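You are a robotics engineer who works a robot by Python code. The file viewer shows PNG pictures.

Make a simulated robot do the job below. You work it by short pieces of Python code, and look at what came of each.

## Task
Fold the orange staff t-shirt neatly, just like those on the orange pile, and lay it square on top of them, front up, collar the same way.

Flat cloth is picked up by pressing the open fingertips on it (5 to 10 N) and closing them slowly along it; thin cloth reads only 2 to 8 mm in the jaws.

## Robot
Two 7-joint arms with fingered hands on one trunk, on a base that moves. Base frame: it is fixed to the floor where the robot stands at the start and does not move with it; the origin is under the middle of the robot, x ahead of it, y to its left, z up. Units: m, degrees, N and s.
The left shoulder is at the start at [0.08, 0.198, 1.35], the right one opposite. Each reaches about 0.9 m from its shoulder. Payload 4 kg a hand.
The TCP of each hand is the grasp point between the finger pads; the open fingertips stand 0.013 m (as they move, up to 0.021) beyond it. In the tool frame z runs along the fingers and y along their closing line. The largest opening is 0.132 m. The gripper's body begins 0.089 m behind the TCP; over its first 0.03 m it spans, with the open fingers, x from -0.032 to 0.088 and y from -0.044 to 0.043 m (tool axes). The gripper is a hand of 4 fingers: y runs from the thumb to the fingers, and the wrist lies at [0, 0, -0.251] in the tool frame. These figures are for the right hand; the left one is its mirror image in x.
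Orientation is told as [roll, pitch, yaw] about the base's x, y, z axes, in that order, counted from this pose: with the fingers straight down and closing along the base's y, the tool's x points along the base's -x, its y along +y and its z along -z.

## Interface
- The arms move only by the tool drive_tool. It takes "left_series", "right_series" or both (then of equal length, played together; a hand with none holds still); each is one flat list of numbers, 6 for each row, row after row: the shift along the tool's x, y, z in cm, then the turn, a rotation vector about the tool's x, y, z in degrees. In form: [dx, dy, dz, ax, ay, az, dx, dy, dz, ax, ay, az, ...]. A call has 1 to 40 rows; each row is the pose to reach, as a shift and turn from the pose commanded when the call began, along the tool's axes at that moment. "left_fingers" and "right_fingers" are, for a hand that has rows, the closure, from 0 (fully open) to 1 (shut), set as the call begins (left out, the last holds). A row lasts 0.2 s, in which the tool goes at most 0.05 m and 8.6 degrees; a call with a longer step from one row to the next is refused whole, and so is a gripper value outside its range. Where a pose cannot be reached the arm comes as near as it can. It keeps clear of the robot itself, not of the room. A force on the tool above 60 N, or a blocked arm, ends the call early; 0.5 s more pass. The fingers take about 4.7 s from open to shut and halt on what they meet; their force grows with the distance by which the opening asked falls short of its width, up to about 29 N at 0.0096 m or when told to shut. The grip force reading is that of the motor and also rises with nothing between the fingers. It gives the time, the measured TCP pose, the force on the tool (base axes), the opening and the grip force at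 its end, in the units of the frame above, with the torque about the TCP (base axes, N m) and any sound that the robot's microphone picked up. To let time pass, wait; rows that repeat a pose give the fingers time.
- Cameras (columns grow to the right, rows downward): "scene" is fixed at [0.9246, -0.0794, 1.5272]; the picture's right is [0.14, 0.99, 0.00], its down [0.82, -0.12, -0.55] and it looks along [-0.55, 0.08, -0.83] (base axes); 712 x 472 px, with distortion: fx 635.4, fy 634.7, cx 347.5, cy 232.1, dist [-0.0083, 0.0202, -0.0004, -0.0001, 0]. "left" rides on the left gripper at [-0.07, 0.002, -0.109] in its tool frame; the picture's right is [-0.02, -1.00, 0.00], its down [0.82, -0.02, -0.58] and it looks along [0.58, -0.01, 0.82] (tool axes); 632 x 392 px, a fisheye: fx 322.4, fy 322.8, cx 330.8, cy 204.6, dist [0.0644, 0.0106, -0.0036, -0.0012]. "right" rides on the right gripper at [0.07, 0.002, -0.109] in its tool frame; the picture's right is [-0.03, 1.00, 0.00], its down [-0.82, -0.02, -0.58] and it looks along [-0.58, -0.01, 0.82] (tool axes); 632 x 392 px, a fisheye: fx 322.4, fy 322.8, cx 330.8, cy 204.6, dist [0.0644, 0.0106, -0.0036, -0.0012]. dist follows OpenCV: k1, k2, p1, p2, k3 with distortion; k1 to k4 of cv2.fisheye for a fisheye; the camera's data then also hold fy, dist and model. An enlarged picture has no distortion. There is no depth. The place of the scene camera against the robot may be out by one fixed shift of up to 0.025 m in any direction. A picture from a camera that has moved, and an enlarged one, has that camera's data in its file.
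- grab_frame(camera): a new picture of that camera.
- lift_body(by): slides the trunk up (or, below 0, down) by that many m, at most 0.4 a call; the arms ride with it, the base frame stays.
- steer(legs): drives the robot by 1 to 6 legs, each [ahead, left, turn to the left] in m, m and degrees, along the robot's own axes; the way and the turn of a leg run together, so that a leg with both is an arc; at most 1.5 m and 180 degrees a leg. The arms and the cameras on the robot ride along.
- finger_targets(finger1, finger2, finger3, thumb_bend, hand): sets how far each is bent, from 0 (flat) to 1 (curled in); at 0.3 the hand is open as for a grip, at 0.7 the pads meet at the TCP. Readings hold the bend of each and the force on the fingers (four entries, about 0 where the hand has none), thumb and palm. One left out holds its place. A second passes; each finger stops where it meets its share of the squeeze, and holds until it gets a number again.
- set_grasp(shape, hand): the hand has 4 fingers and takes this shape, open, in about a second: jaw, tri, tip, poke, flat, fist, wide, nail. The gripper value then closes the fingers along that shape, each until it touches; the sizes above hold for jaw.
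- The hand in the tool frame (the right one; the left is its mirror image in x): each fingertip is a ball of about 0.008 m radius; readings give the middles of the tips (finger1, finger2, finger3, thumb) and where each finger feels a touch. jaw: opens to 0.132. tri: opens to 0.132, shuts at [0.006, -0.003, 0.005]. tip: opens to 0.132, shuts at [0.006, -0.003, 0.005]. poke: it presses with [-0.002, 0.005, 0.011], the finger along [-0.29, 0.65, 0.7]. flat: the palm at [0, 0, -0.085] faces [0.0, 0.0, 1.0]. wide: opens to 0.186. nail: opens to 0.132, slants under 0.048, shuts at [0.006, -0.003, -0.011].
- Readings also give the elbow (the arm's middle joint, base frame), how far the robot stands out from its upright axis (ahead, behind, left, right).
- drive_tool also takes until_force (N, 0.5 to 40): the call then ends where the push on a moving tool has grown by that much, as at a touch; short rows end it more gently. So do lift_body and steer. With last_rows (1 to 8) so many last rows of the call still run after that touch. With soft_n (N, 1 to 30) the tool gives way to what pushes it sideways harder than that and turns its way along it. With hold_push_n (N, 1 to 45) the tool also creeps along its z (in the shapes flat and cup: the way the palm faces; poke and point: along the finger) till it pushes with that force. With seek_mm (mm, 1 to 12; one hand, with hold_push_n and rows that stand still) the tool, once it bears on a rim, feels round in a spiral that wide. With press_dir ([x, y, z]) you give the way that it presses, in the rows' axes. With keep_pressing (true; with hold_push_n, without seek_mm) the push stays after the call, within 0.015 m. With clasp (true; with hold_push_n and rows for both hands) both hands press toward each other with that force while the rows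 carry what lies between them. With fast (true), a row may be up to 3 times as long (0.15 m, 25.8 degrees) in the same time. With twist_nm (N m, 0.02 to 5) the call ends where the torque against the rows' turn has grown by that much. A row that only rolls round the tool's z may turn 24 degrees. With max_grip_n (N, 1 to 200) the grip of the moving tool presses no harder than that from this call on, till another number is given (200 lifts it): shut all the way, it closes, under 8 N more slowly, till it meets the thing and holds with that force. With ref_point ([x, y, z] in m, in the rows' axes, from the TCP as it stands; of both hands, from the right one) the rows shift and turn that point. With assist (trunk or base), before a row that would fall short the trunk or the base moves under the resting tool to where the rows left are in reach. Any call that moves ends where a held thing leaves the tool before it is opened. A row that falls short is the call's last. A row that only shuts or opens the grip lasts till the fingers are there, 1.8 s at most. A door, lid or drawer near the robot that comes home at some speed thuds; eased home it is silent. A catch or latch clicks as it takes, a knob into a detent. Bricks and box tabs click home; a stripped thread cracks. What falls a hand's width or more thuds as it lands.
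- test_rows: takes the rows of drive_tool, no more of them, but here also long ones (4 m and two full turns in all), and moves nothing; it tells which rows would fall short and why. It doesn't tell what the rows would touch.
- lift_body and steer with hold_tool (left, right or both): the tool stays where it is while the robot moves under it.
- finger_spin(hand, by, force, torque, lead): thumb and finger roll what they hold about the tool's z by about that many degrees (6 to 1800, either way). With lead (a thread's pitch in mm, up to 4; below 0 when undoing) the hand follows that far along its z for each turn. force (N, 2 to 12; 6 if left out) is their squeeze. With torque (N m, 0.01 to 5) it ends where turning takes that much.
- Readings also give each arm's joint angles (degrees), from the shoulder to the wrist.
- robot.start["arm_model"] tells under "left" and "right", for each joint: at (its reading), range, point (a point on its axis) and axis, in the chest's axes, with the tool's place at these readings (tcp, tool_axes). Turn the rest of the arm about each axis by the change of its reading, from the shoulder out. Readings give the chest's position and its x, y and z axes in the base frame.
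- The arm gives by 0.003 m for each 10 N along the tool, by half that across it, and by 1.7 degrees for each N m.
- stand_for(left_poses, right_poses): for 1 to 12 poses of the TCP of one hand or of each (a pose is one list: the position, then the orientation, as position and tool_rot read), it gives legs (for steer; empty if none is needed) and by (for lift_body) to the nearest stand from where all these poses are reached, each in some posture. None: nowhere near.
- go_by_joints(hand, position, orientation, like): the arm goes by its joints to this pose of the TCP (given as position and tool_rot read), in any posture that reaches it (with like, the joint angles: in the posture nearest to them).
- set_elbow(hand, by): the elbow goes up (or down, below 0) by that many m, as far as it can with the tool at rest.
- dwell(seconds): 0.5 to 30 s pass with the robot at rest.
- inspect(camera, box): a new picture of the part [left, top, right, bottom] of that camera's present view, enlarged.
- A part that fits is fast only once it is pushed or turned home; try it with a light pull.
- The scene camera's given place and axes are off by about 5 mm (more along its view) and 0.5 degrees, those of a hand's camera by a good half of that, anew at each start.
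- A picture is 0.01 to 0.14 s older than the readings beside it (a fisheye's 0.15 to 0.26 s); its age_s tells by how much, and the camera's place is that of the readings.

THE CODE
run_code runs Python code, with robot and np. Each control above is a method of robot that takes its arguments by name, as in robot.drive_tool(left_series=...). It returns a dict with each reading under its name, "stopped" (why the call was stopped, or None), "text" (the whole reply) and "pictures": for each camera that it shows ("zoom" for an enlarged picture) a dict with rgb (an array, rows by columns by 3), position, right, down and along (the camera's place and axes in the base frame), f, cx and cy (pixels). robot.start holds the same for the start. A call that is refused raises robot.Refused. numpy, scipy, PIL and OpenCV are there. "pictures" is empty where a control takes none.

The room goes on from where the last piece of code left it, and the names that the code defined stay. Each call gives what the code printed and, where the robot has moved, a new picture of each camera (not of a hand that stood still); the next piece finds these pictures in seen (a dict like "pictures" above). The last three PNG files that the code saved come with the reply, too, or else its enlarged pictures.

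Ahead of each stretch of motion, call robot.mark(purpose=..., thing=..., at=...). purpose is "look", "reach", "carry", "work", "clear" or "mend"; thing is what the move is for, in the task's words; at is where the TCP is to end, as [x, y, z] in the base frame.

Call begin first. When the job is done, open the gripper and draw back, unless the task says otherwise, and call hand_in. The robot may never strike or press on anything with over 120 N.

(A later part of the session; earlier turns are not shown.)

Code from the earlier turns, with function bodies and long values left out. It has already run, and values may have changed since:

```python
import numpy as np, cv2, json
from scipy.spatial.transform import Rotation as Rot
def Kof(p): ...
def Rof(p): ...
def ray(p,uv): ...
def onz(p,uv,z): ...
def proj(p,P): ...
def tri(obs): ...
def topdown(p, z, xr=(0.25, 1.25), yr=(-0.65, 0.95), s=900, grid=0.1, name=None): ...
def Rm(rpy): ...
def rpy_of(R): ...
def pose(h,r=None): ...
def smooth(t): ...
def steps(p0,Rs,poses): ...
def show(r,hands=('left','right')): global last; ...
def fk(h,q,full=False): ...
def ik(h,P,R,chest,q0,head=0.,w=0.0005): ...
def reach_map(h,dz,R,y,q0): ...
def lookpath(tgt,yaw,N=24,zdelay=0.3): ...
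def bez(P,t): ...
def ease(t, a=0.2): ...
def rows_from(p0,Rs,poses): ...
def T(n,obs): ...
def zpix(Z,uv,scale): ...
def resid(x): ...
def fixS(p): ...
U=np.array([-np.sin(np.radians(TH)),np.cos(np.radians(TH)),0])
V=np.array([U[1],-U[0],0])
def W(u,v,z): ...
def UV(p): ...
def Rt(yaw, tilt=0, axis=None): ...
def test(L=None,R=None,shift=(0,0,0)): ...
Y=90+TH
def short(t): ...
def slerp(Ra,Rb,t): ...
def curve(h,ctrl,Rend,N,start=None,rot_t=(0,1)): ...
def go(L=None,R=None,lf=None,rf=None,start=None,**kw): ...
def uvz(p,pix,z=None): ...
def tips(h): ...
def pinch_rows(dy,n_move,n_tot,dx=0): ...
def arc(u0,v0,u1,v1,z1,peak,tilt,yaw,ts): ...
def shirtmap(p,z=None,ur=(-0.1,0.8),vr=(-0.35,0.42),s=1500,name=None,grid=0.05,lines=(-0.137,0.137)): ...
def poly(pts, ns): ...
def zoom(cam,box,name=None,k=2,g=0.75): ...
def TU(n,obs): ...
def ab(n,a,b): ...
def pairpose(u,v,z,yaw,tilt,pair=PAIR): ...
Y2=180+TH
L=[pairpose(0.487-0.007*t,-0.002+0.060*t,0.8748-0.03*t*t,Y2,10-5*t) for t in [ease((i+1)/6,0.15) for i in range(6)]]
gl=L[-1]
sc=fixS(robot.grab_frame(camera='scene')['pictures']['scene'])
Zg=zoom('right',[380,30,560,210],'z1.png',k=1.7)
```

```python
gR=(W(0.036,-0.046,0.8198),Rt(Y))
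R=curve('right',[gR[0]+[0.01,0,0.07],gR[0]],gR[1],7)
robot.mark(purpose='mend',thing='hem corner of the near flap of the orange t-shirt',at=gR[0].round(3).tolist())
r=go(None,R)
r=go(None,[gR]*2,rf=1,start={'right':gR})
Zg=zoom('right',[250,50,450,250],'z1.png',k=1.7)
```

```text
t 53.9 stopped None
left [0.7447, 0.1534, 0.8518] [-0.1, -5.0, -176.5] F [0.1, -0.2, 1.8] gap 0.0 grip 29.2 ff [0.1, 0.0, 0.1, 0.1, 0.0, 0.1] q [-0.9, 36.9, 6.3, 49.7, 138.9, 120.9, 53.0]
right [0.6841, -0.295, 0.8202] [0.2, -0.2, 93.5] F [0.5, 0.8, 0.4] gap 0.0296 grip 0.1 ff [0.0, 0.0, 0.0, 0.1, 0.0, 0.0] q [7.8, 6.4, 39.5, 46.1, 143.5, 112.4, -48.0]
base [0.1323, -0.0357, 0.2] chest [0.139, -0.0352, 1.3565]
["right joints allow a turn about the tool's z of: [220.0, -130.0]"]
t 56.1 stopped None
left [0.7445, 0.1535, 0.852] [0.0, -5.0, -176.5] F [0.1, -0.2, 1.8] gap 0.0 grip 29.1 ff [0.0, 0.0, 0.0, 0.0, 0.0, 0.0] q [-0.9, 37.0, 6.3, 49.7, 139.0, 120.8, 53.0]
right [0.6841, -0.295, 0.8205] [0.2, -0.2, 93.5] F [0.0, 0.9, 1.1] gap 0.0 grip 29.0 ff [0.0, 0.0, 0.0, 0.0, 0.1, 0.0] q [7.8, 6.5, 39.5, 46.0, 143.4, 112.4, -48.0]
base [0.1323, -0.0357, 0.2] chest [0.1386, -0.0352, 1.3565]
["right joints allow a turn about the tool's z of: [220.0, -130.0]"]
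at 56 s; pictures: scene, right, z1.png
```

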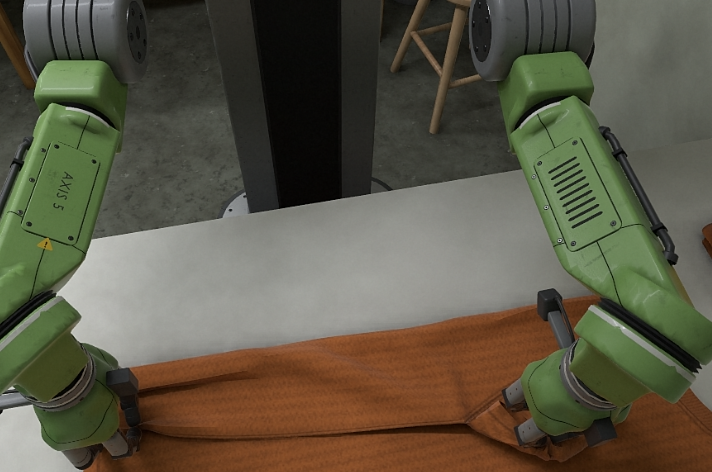

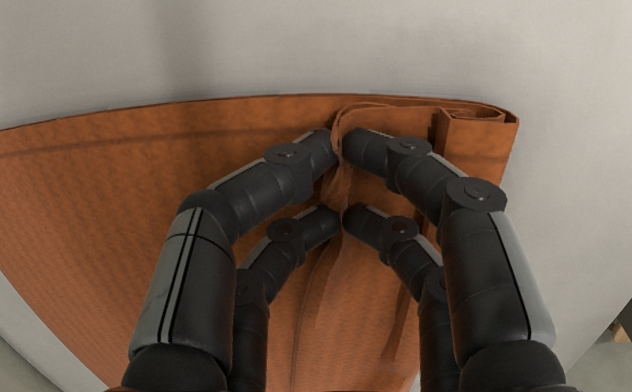

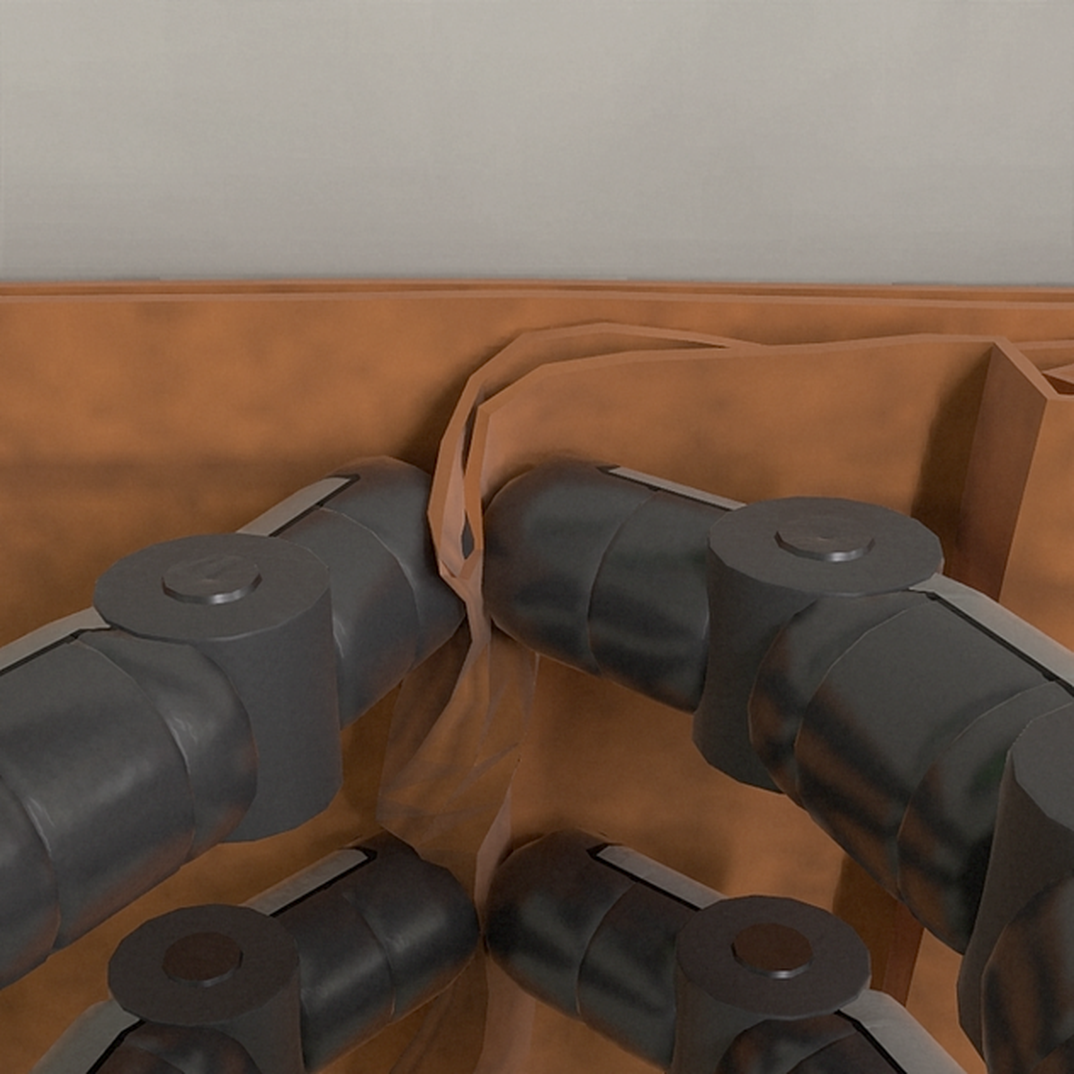

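```python
def spline(pts,N):
    from scipy.interpolate import CubicSpline
    pts=np.array(pts,float); t=np.linspace(0,1,len(pts)); cs=CubicSpline(t,pts,bc_type='natural')
    return [cs(ease((i+1)/N,0.12)) for i in range(N)]
N=20
L=[pairpose(a[0],a[1],a[2],Y2,a[3]) for a in spline([(0.480,0.058,0.845,5),(0.48,-0.03,0.925,3),(0.478,-0.135,0.972,0),(0.476,-0.235,0.935,0),(0.476,-0.30,0.86,0)],N)]
R=[(W(a[0],a[1],a[2]),Rt(Y)) for a in spline([(0.036,-0.046,0.82),(0.034,-0.085,0.875),(0.032,-0.135,0.905),(0.032,-0.175,0.888),(0.032,-0.20,0.855)],N)]
t=test(L,R); print(t, steps(*pose('left'),L))
if 'every' in t:
    robot.mark(purpose='mend',thing='near flap of the orange t-shirt',at=L[-1][0].round(3).tolist())
    r=go(L,R); gl=L[-1]; gr=R[-1]
    Ze=zoom('scene',[370,140,620,306],'z1.png'); Zf=zoom('left',[160,20,500,360],'z2.png',k=1.7)
```

```text
every row is in reach (np.float64(0.027463398279356267), np.float64(0.7741141864334015))
t 63.4 stopped None
left [0.387, 0.1284, 0.8641] [-0.2, 0.3, -176.5] F [-0.6, -0.3, 1.1] gap 0.0 grip 28.8 ff [0.0, 0.1, 0.1, 0.0, 0.1, 0.0] q [-11.8, -42.5, 25.5, 123.9, 128.9, 135.6, 54.3]
right [0.5316, -0.3077, 0.8539] [-0.2, 0.4, 93.5] F [1.3, 2.2, 0.4] gap 0.0 grip 28.9 ff [0.1, 0.0, 0.0, 0.1, 0.0, 0.0] q [13.3, -32.8, 59.7, 74.3, 135.4, 125.7, -61.1]
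base [0.1323, -0.0357, 0.2] chest [0.1355, -0.0351, 1.3564]
["left joints allow a turn about the tool's z of: [230.0, -120.0]", "right joints allow a turn about the tool's z of: [240.0, -90.0]"]
at 64 s; pictures: scene, right, left, z1.png, z2.png
```

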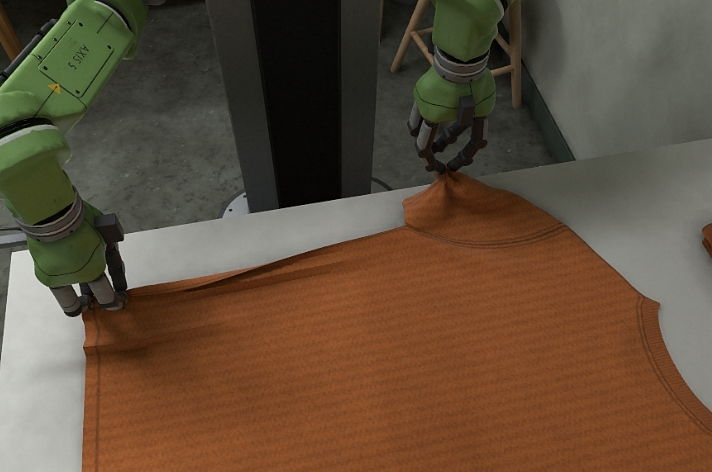

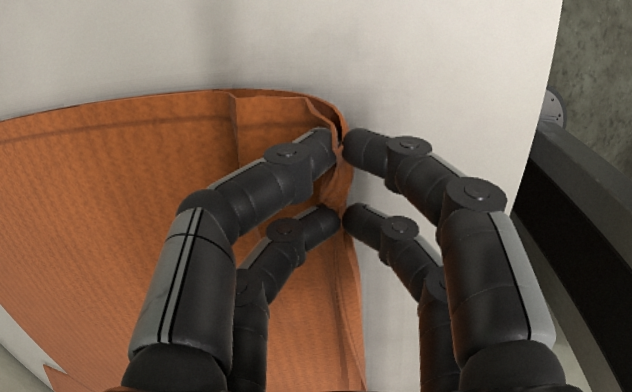

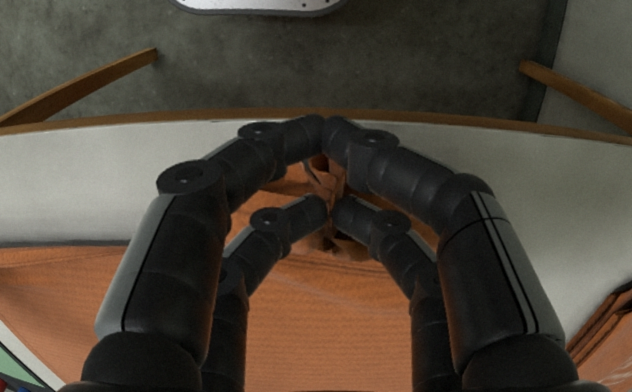

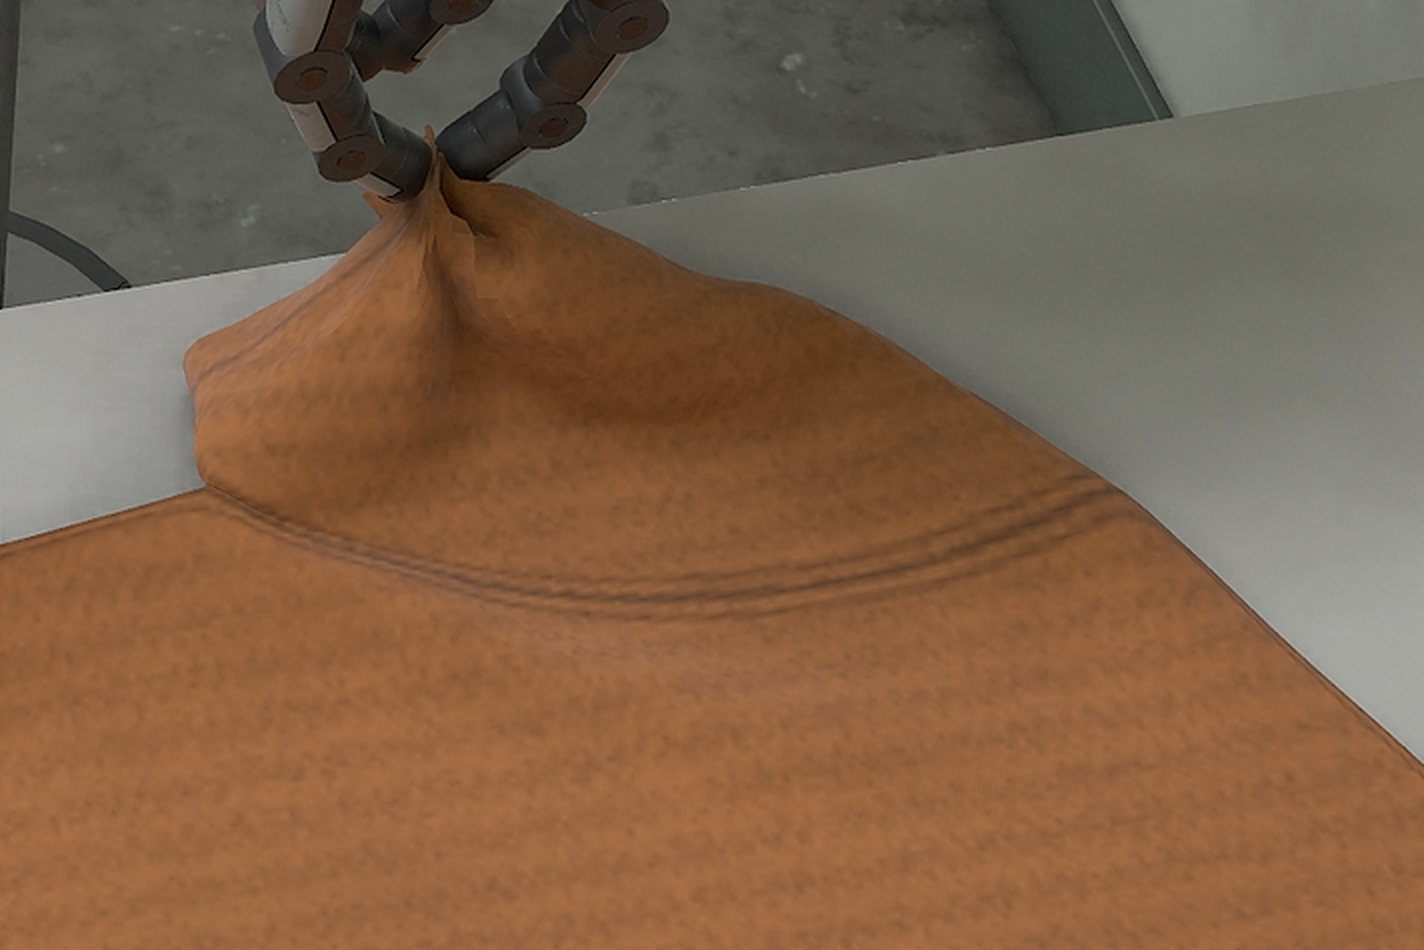

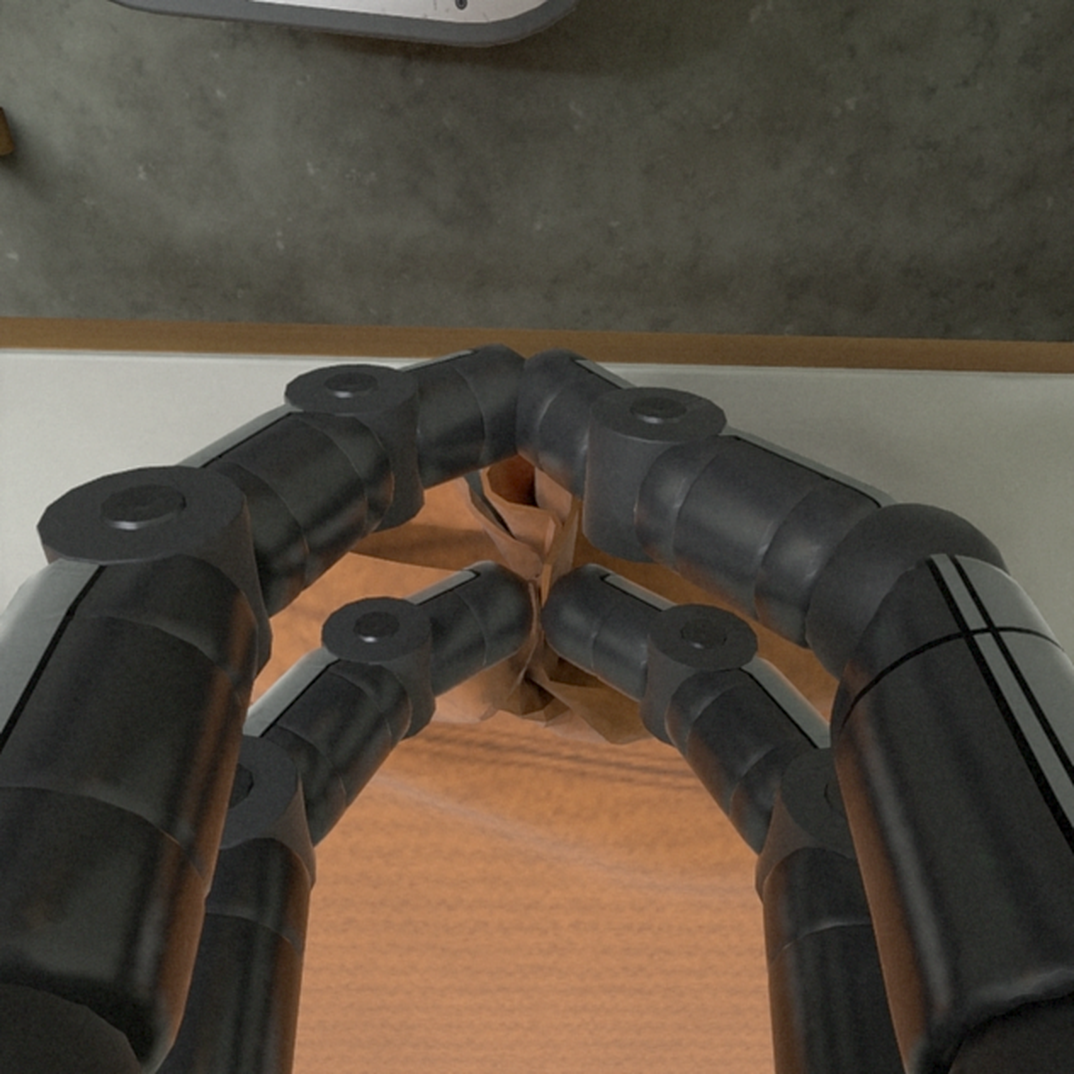

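```python
Zf=zoom('left',[280,110,460,290],'z2.png',k=1.7,g=0.6)
Zi=zoom('right',[300,310,420,392],'z1.png',k=1.7)
```

```text
at 67 s; pictures: z2.png, z1.png
```

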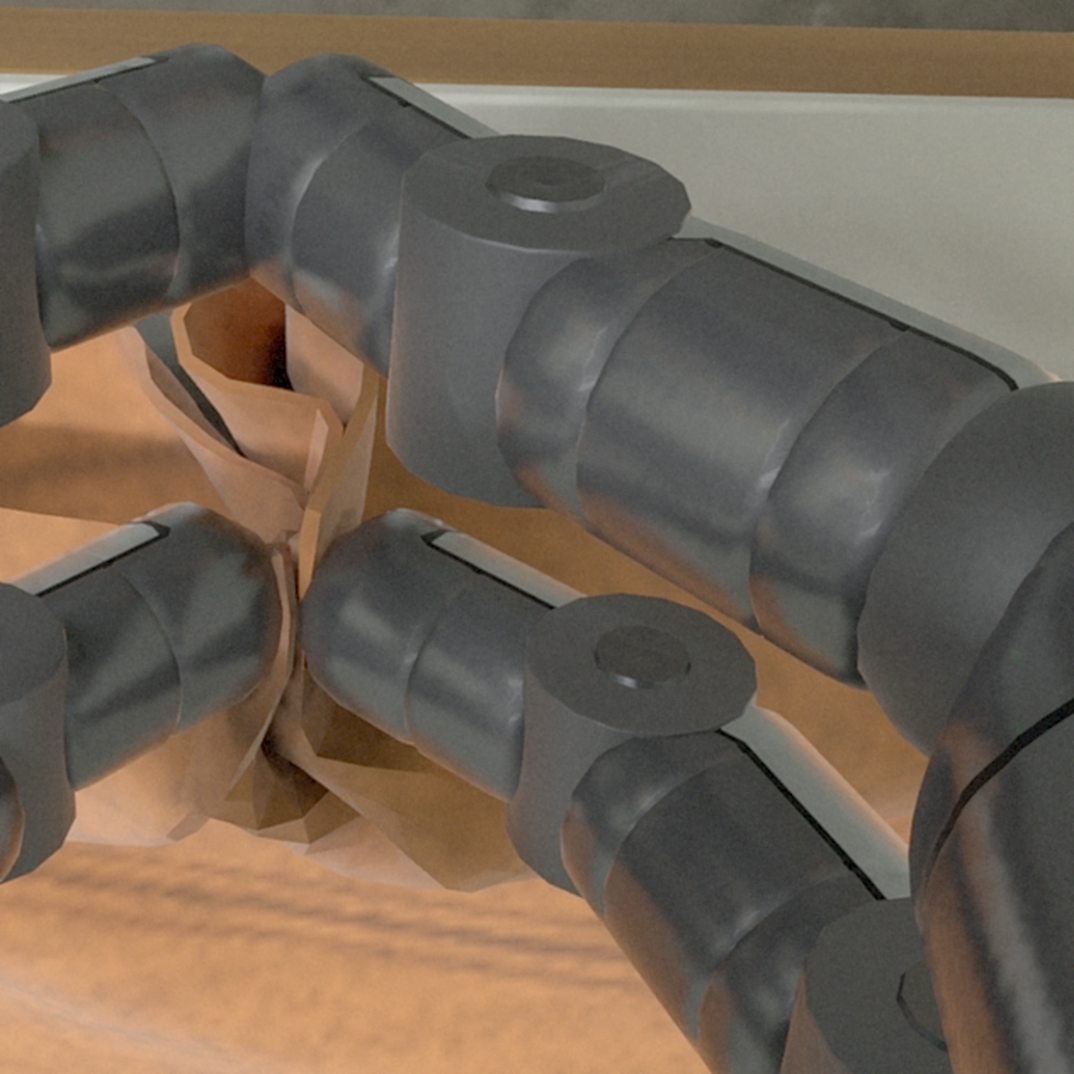

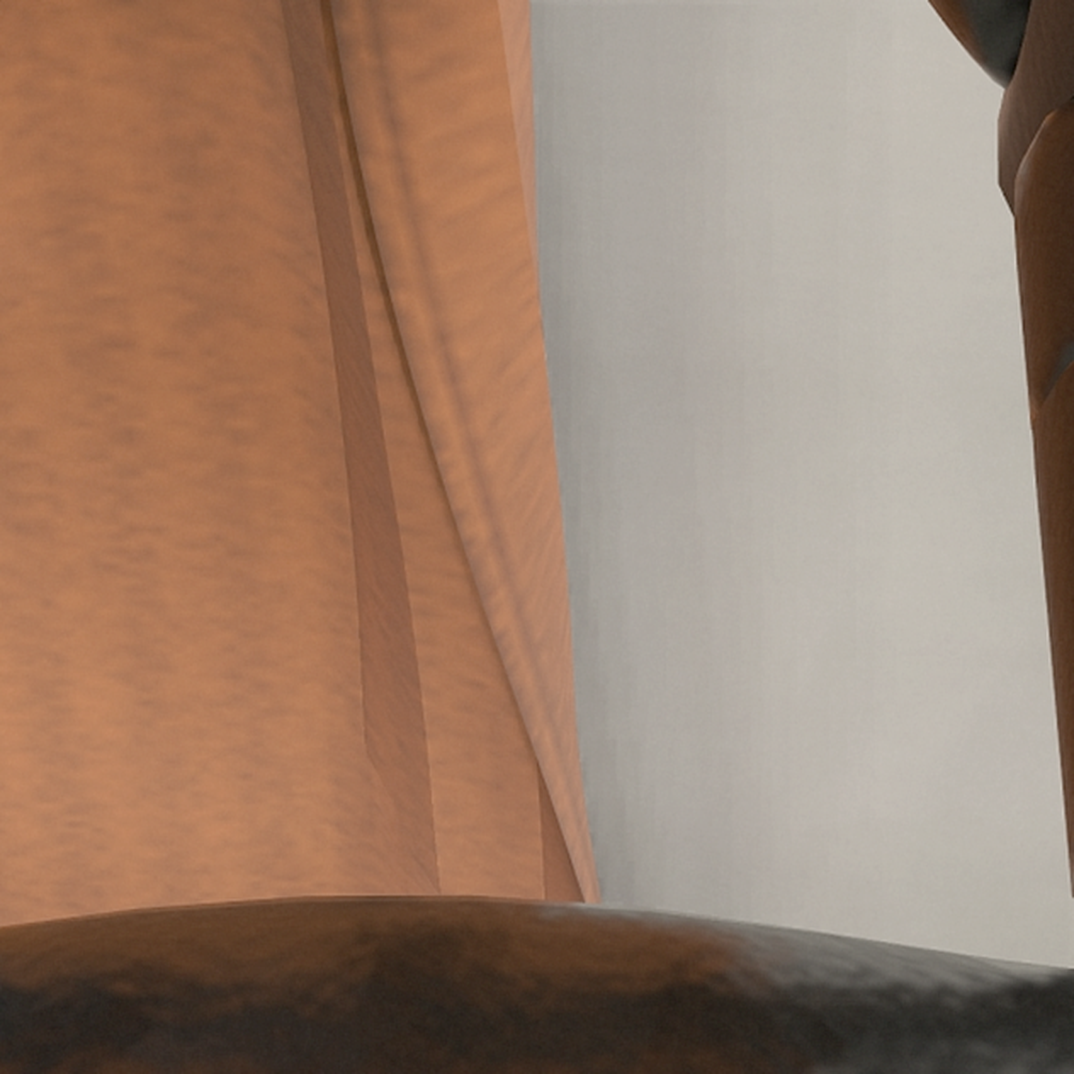

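```python
L=[pairpose(0.476+0.006*t,-0.30+0.030*t,0.86-0.040*t,Y2,0) for t in [ease((i+1)/5,0.2) for i in range(5)]]
r=go(L,start={'left':gl}); gl=L[-1]
up=(W(0.51,-0.285,0.88),Rt(Y+45))
L=[gl]*5+curve('left',[gl[0]+[0,0,0.05],up[0]],up[1],8,start=gl,rot_t=(0.2,1))
print(test(L),steps(*gl,L))
r=go(L,lf=1-0.036/0.132,start={'left':gl})
Ze=zoom('scene',[370,140,620,306],'z1.png'); Zf=zoom('left',[160,20,500,360],'z2.png',k=1.7)
```

```text
t 70.5 stopped None
left [0.4169, 0.1364, 0.8237] [-0.2, 0.2, -176.5] F [0.8, -0.5, 2.9] gap 0.0 grip 29.2 ff [0.0, 0.0, 0.1, 0.0, 0.1, 0.0] q [-7.8, -35.1, 20.7, 116.3, 134.6, 127.1, 56.0]
right [0.5322, -0.3078, 0.8543] [-0.2, 0.4, 93.5] F [0.8, 2.6, 0.3] gap 0.0 grip 29.2 ff [0.0, 0.1, 0.1, 0.0, 0.0, 0.0] q [13.3, -32.7, 59.7, 74.2, 135.3, 125.9, -61.1]
base [0.1323, -0.0357, 0.2] chest [0.1357, -0.0352, 1.3564]
["left joints allow a turn about the tool's z of: [230.0, -120.0]"]
every row is in reach (np.float64(0.012426760314874804), np.float64(7.990056818181822))
t 74.4 stopped None
left [0.4179, 0.1648, 0.8791] [-0.1, 0.0, 138.5] F [0.4, -0.6, 1.1] gap 0.0367 grip 0.0 ff [0.0, 0.0, 0.0, 0.0, 0.1, 0.0] q [0.4, -44.5, 38.9, 114.4, 126.2, 139.7, -5.8]
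right [0.5322, -0.3078, 0.8544] [-0.2, 0.4, 93.5] F [0.9, 2.4, 0.4] gap 0.0 grip 29.7 ff [0.1, 0.0, 0.0, 0.0, 0.1, 0.1] q [13.3, -32.7, 59.7, 74.2, 135.3, 125.9, -61.1]
base [0.1323, -0.0357, 0.2] chest [0.1357, -0.0351, 1.3564]
["left joints allow a turn about the tool's z of: [180.0, -190.0]"]
at 74 s; pictures: scene, left, z1.png, z2.png
```

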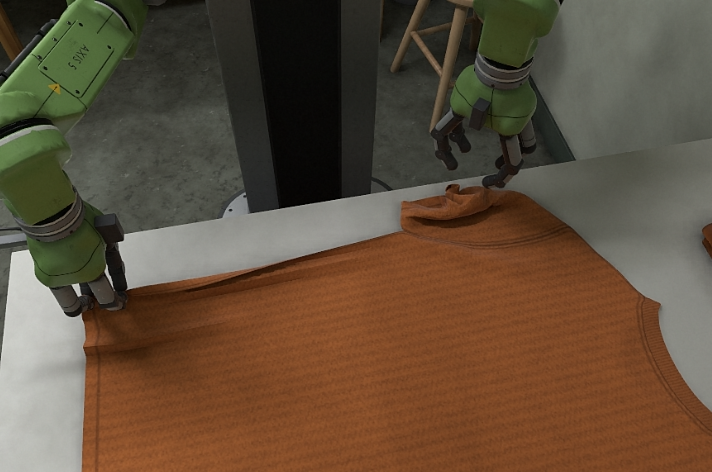

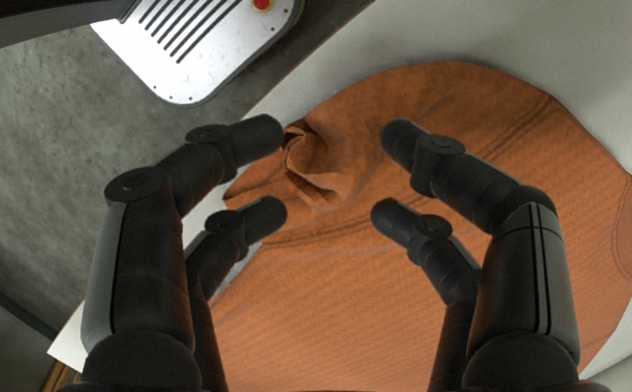

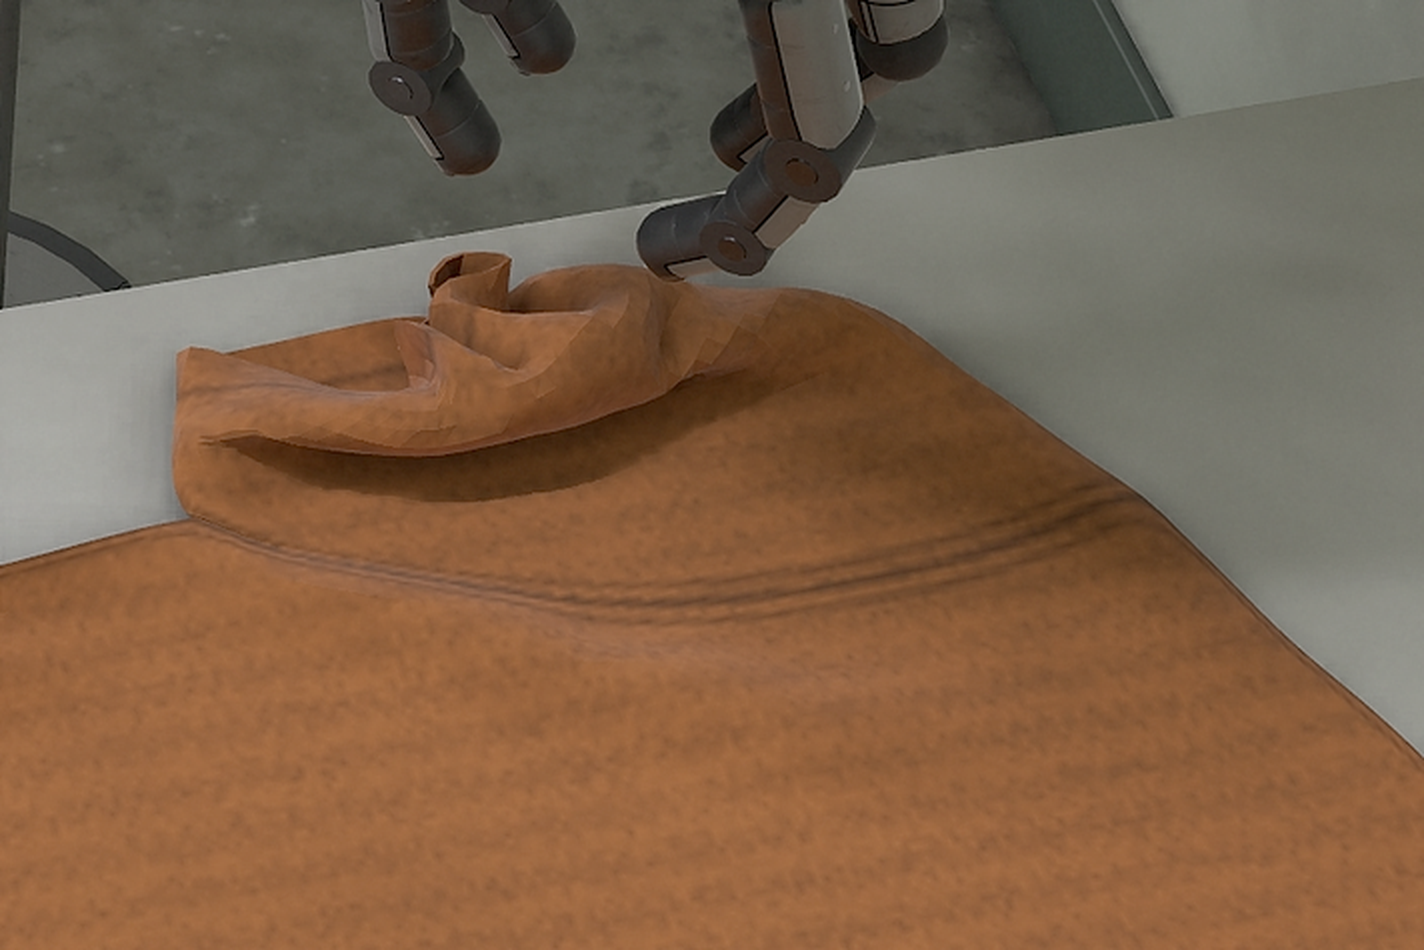

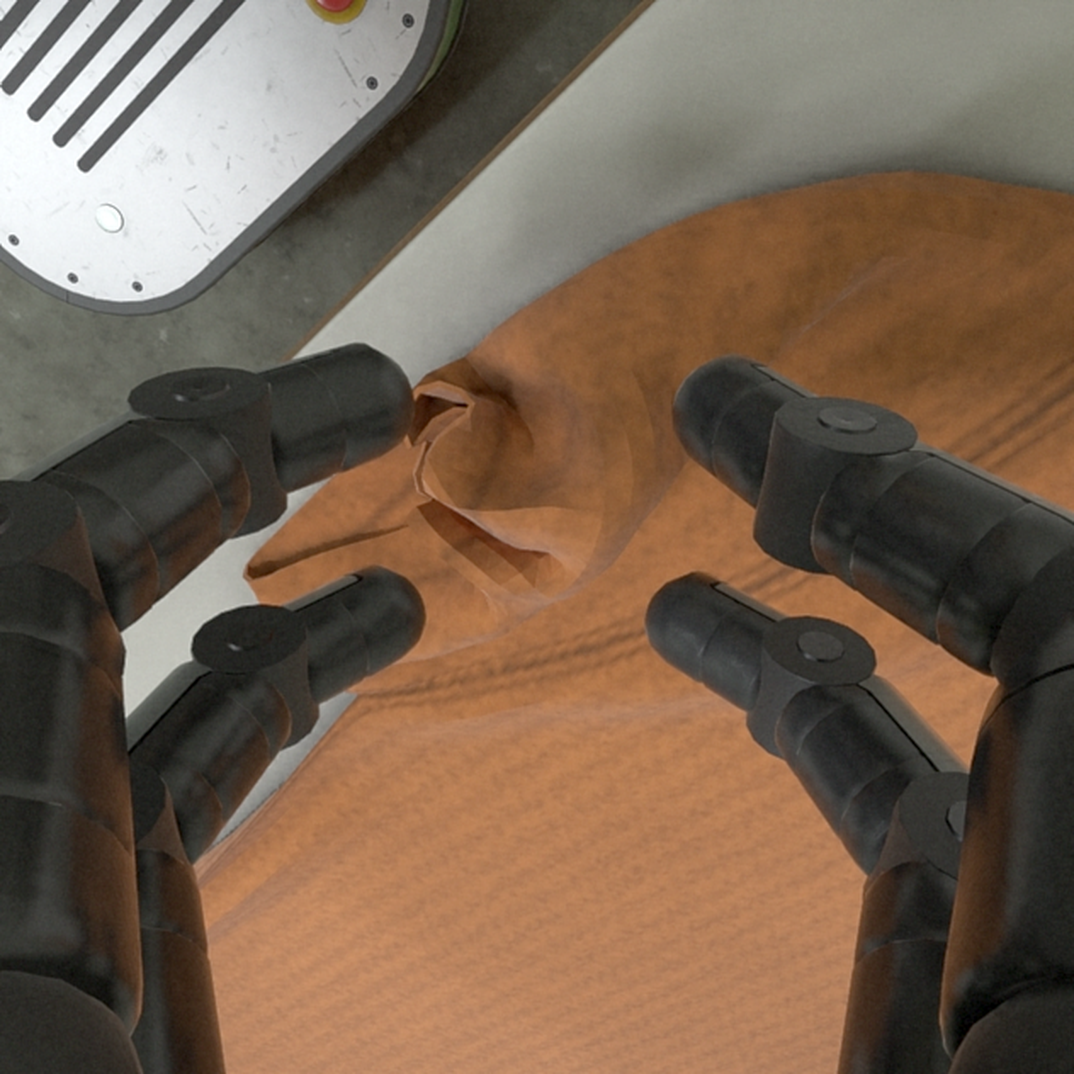

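```python
pl_=robot.grab_frame(camera='left')['pictures']['left']
shirtmap(pl_,ur=(0.35,0.72),vr=(-0.36,-0.12),s=3200,name='t1.png',grid=0.02,z=0.808)
Zf=zoom('left',[250,95,360,205],'z2.png',k=1.7,g=0.6)
Ze2=zoom('scene',[395,165,535,258],'z1.png',g=0.65)
TU('loop top',[(Ze,np.array((508,258))/2),(Zf,np.array((0,0)))]) if False else None
```

```text
at 74 s; pictures: t1.png, z2.png, z1.png
```

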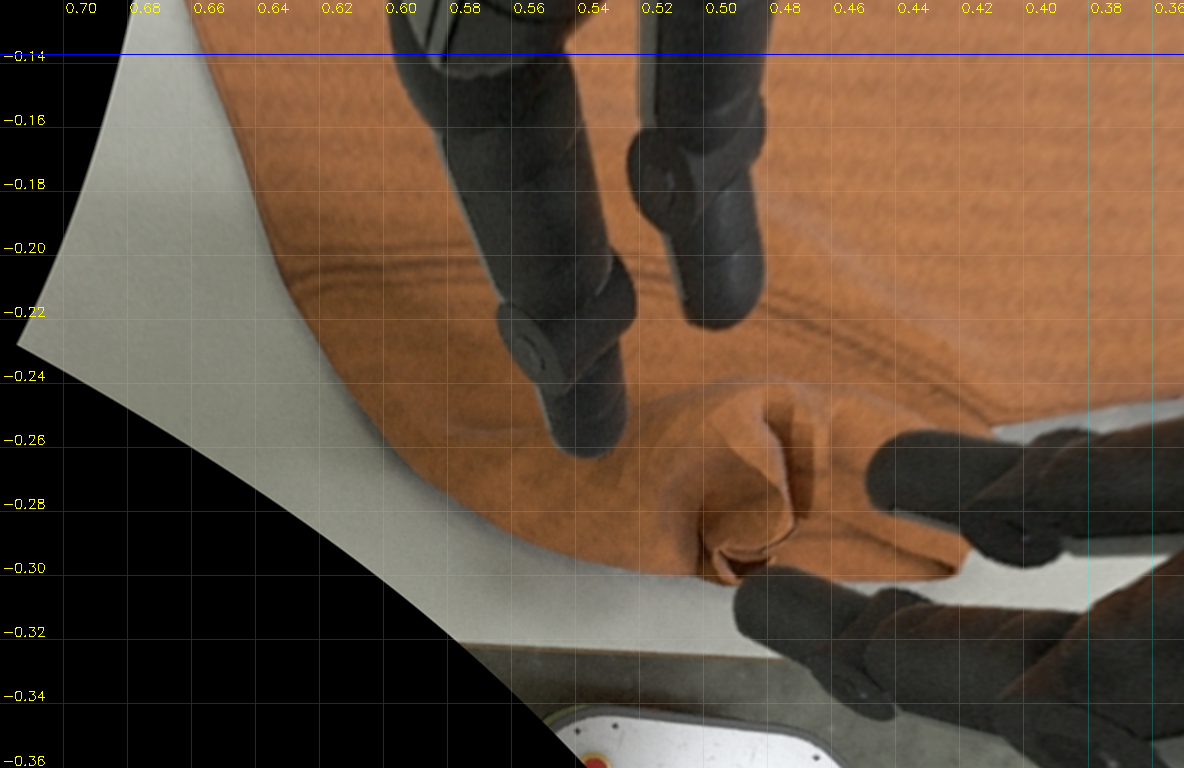

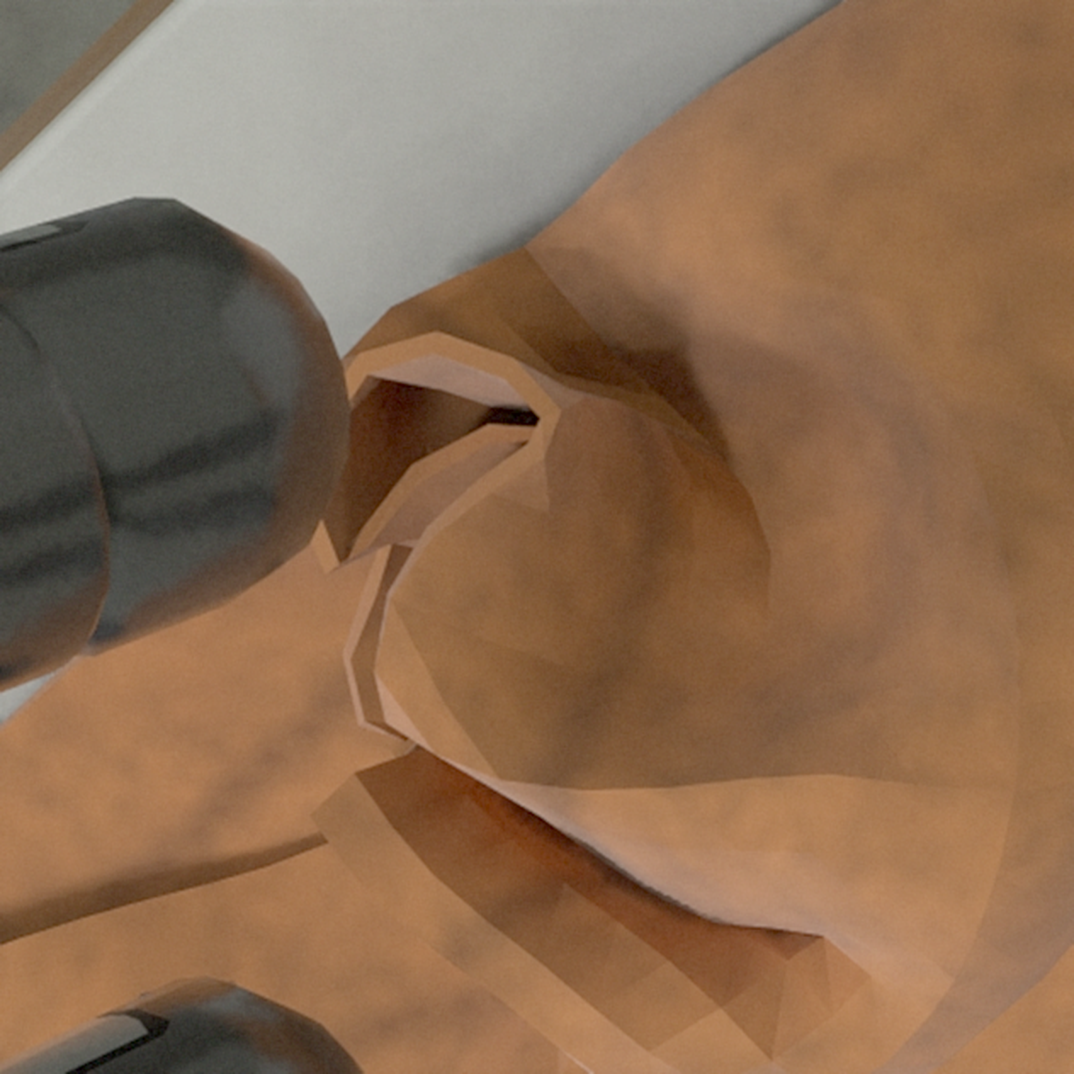

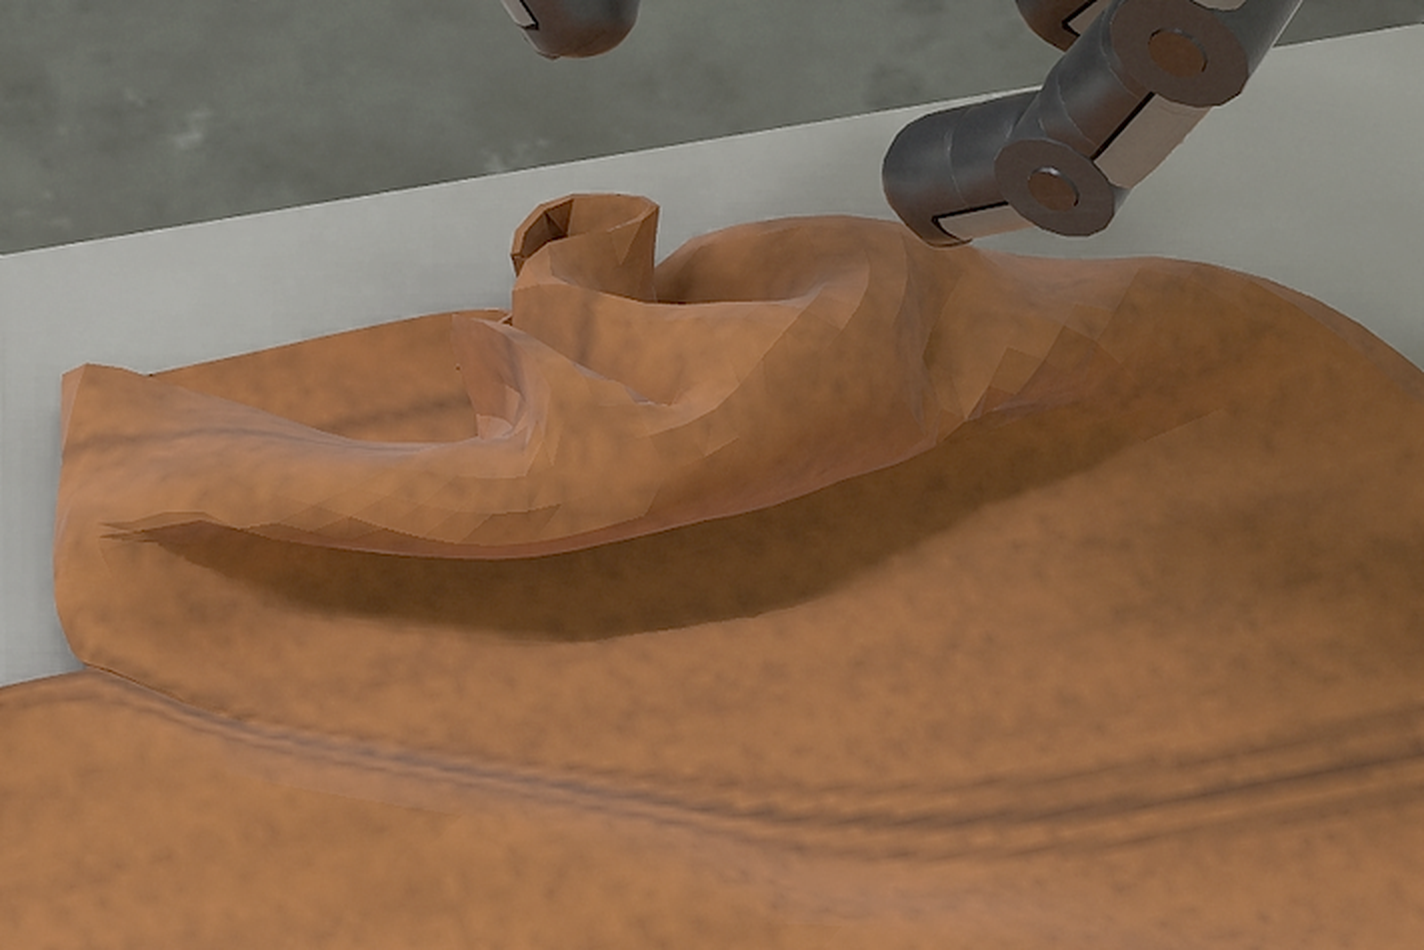

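```python
def ab2(n,a,b): return TU(n,[(Ze2,np.array(a)/2),(Zf,np.array(b)/1.7)])
ab2('loop right',(657,207),(555,410)); ab2('loop back',(640,196),(435,340)); ab2('loop back2',(572,196),(350,375)); ab2('loop left',(513,250),(330,568)); ab2('front corner',(513,290),(380,700));ab2('small ridge',(453,315),(315,818))
```

```text
loop right [ 0.5008 -0.2953  0.8227] [0.001 0.001]
loop back [ 0.4992 -0.3013  0.8193] [0.0007 0.0007]
loop back2 [ 0.4919 -0.3037  0.8171] [0.0006 0.0006]
loop left [ 0.4816 -0.2962  0.8173] [0.0007 0.0007]
front corner [ 0.4785 -0.2883  0.8198] [0.0003 0.0003]
small ridge [ 0.4694 -0.2856  0.8203] [0.0002 0.0002]
at 74 s; pictures: none, as the robot has not moved
```

```python
PAIRm=np.array([-0.018,0,0.005])
def pp(u,v,z,yaw,tu=0,tv=0,pair=PAIRm):
    R_=Rot.from_rotvec(U*np.radians(tu)).as_matrix()@Rot.from_rotvec(V*np.radians(tv)).as_matrix()@Rm([0,0,yaw])
    return (W(u,v,z)-R_@pair,R_)
g=pp(0.493,-0.2985,0.8125,Y,0,-24)
g0=pp(0.493,-0.2985,0.845,Y,0,-24)
L=curve('left',[g0[0]+[0,0,0.02],g0[0]],g0[1],8)
t=test(L+[g]); print(t,steps(*pose('left'),L))
if 'every' in t:
    robot.mark(purpose='mend',thing='tip of the near sleeve of the orange t-shirt',at=g[0].round(3).tolist())
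    r=go(L,lf=1-0.02/0.132)
    Zf=zoom('left',[240,60,420,240],'z2.png',k=1.7,g=0.6)
    print(np.round([UV(t) for t in tips('left')],4).tolist())
```

```text
left hand would fall short: row 5, 6, 7, 8, 9 (row 5: the arm would meet the robot's body; short by 0.006 m and 7.0 degrees; another posture of the arm reaches the last pose; with assist the robot looks for a place from which the rows are in reach) (np.float64(0.008652220690052748), np.float64(7.211278404489633))
at 74 s; pictures: scene
```

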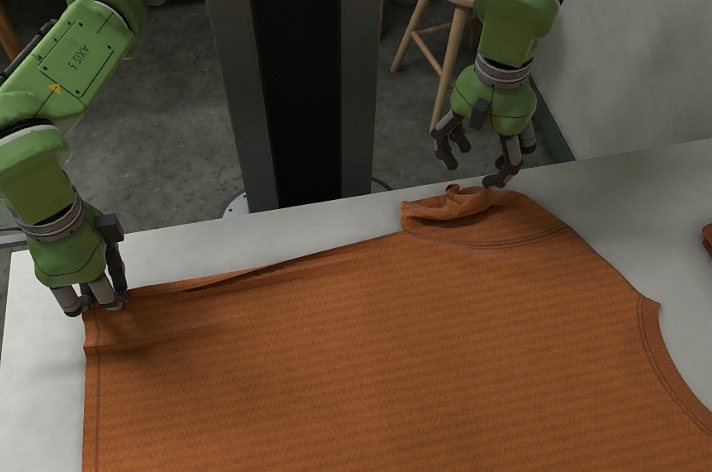

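```python
robot.mark(purpose='mend',thing='tip of the near sleeve of the orange t-shirt',at=W(0.493,-0.2985,0.818).round(3).tolist())
r=robot.set_grasp(shape='tip',hand='left'); show(r); print(r['left_fingertips'],r['left_bend'])
```

```text
t 75.3 stopped None
left [0.4179, 0.1646, 0.8791] [-0.2, -0.1, 138.6] F [0.4, -0.5, 1.1] gap 0.1248 grip 0.1 ff [0.0, 0.0, 0.0, 0.0, 0.0, 0.0] q [0.2, -44.5, 38.9, 114.5, 126.1, 139.6, -5.5]
right [0.5322, -0.3078, 0.8544] [-0.2, 0.4, 93.5] F [0.9, 2.5, 0.2] gap 0.0 grip 28.8 ff [0.1, 0.1, 0.0, 0.0, 0.1, 0.0] q [13.3, -32.7, 59.7, 74.2, 135.3, 125.9, -61.1]
base [0.1323, -0.0357, 0.2] chest [0.1357, -0.0351, 1.3564]
[[-0.0183, 0.0726, 0.006], [0.0183, 0.073, 0.0053], [0.0179, -0.073, 0.0058], [-0.018, -0.0725, 0.0061]] [0.3, 0.3, 0.3, 0.32]
at 75 s; pictures: scene, left
```

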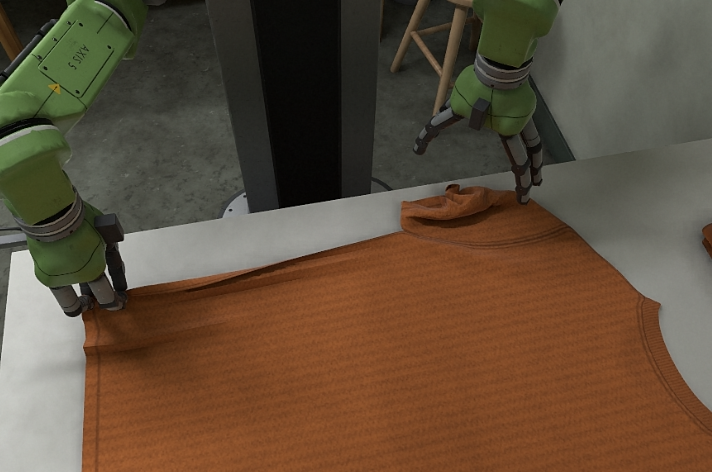

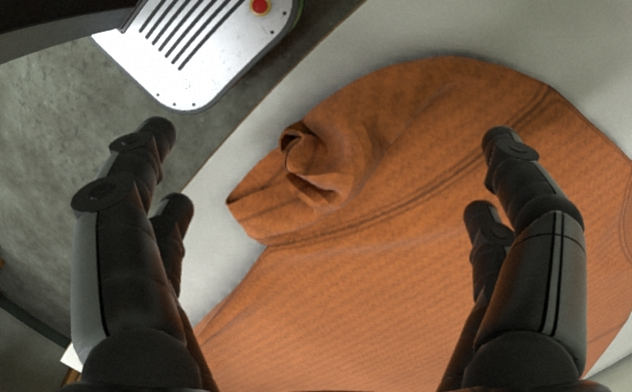

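```python
g0=pp(0.493,-0.2985,0.85,Y,0,0)
L=curve('left',[g0[0]+[0,0,0.015],g0[0]],g0[1],16)
t=test(L); print(t)
r=go(L,lf=1-0.02/0.132); print(r['left_fingertips'],r['left_bend'])
Zf=zoom('left',[200,40,460,300],'z2.png',k=1.7,g=0.6)
```

```text
every row is in reach
t 78.9 stopped None
left [0.4062, 0.1282, 0.8548] [-0.2, -0.1, 93.4] F [-0.1, 0.1, 1.3] gap 0.0205 grip 0.2 ff [0.1, 0.1, 0.0, 0.0, 0.0, 0.1] q [-10.5, -46.6, 38.0, 112.2, 132.9, 130.0, -33.3]
right [0.5322, -0.3078, 0.8544] [-0.2, 0.4, 93.5] F [1.0, 2.6, 0.2] gap 0.0 grip 28.3 ff [0.0, 0.1, 0.0, 0.0, 0.0, 0.1] q [13.3, -32.7, 59.7, 74.2, 135.3, 125.9, -61.1]
base [0.1323, -0.0357, 0.2] chest [0.1356, -0.0351, 1.3564]
["left joints allow a turn about the tool's z of: [140.0, -210.0]"]
[[-0.0175, 0.0177, 0.0053], [0.018, 0.0177, 0.0048], [0.018, -0.0175, 0.0049], [-0.018, -0.0174, 0.0045]] [0.64, 0.64, 0.64, 0.64]
at 79 s; pictures: scene, left, z2.png
```

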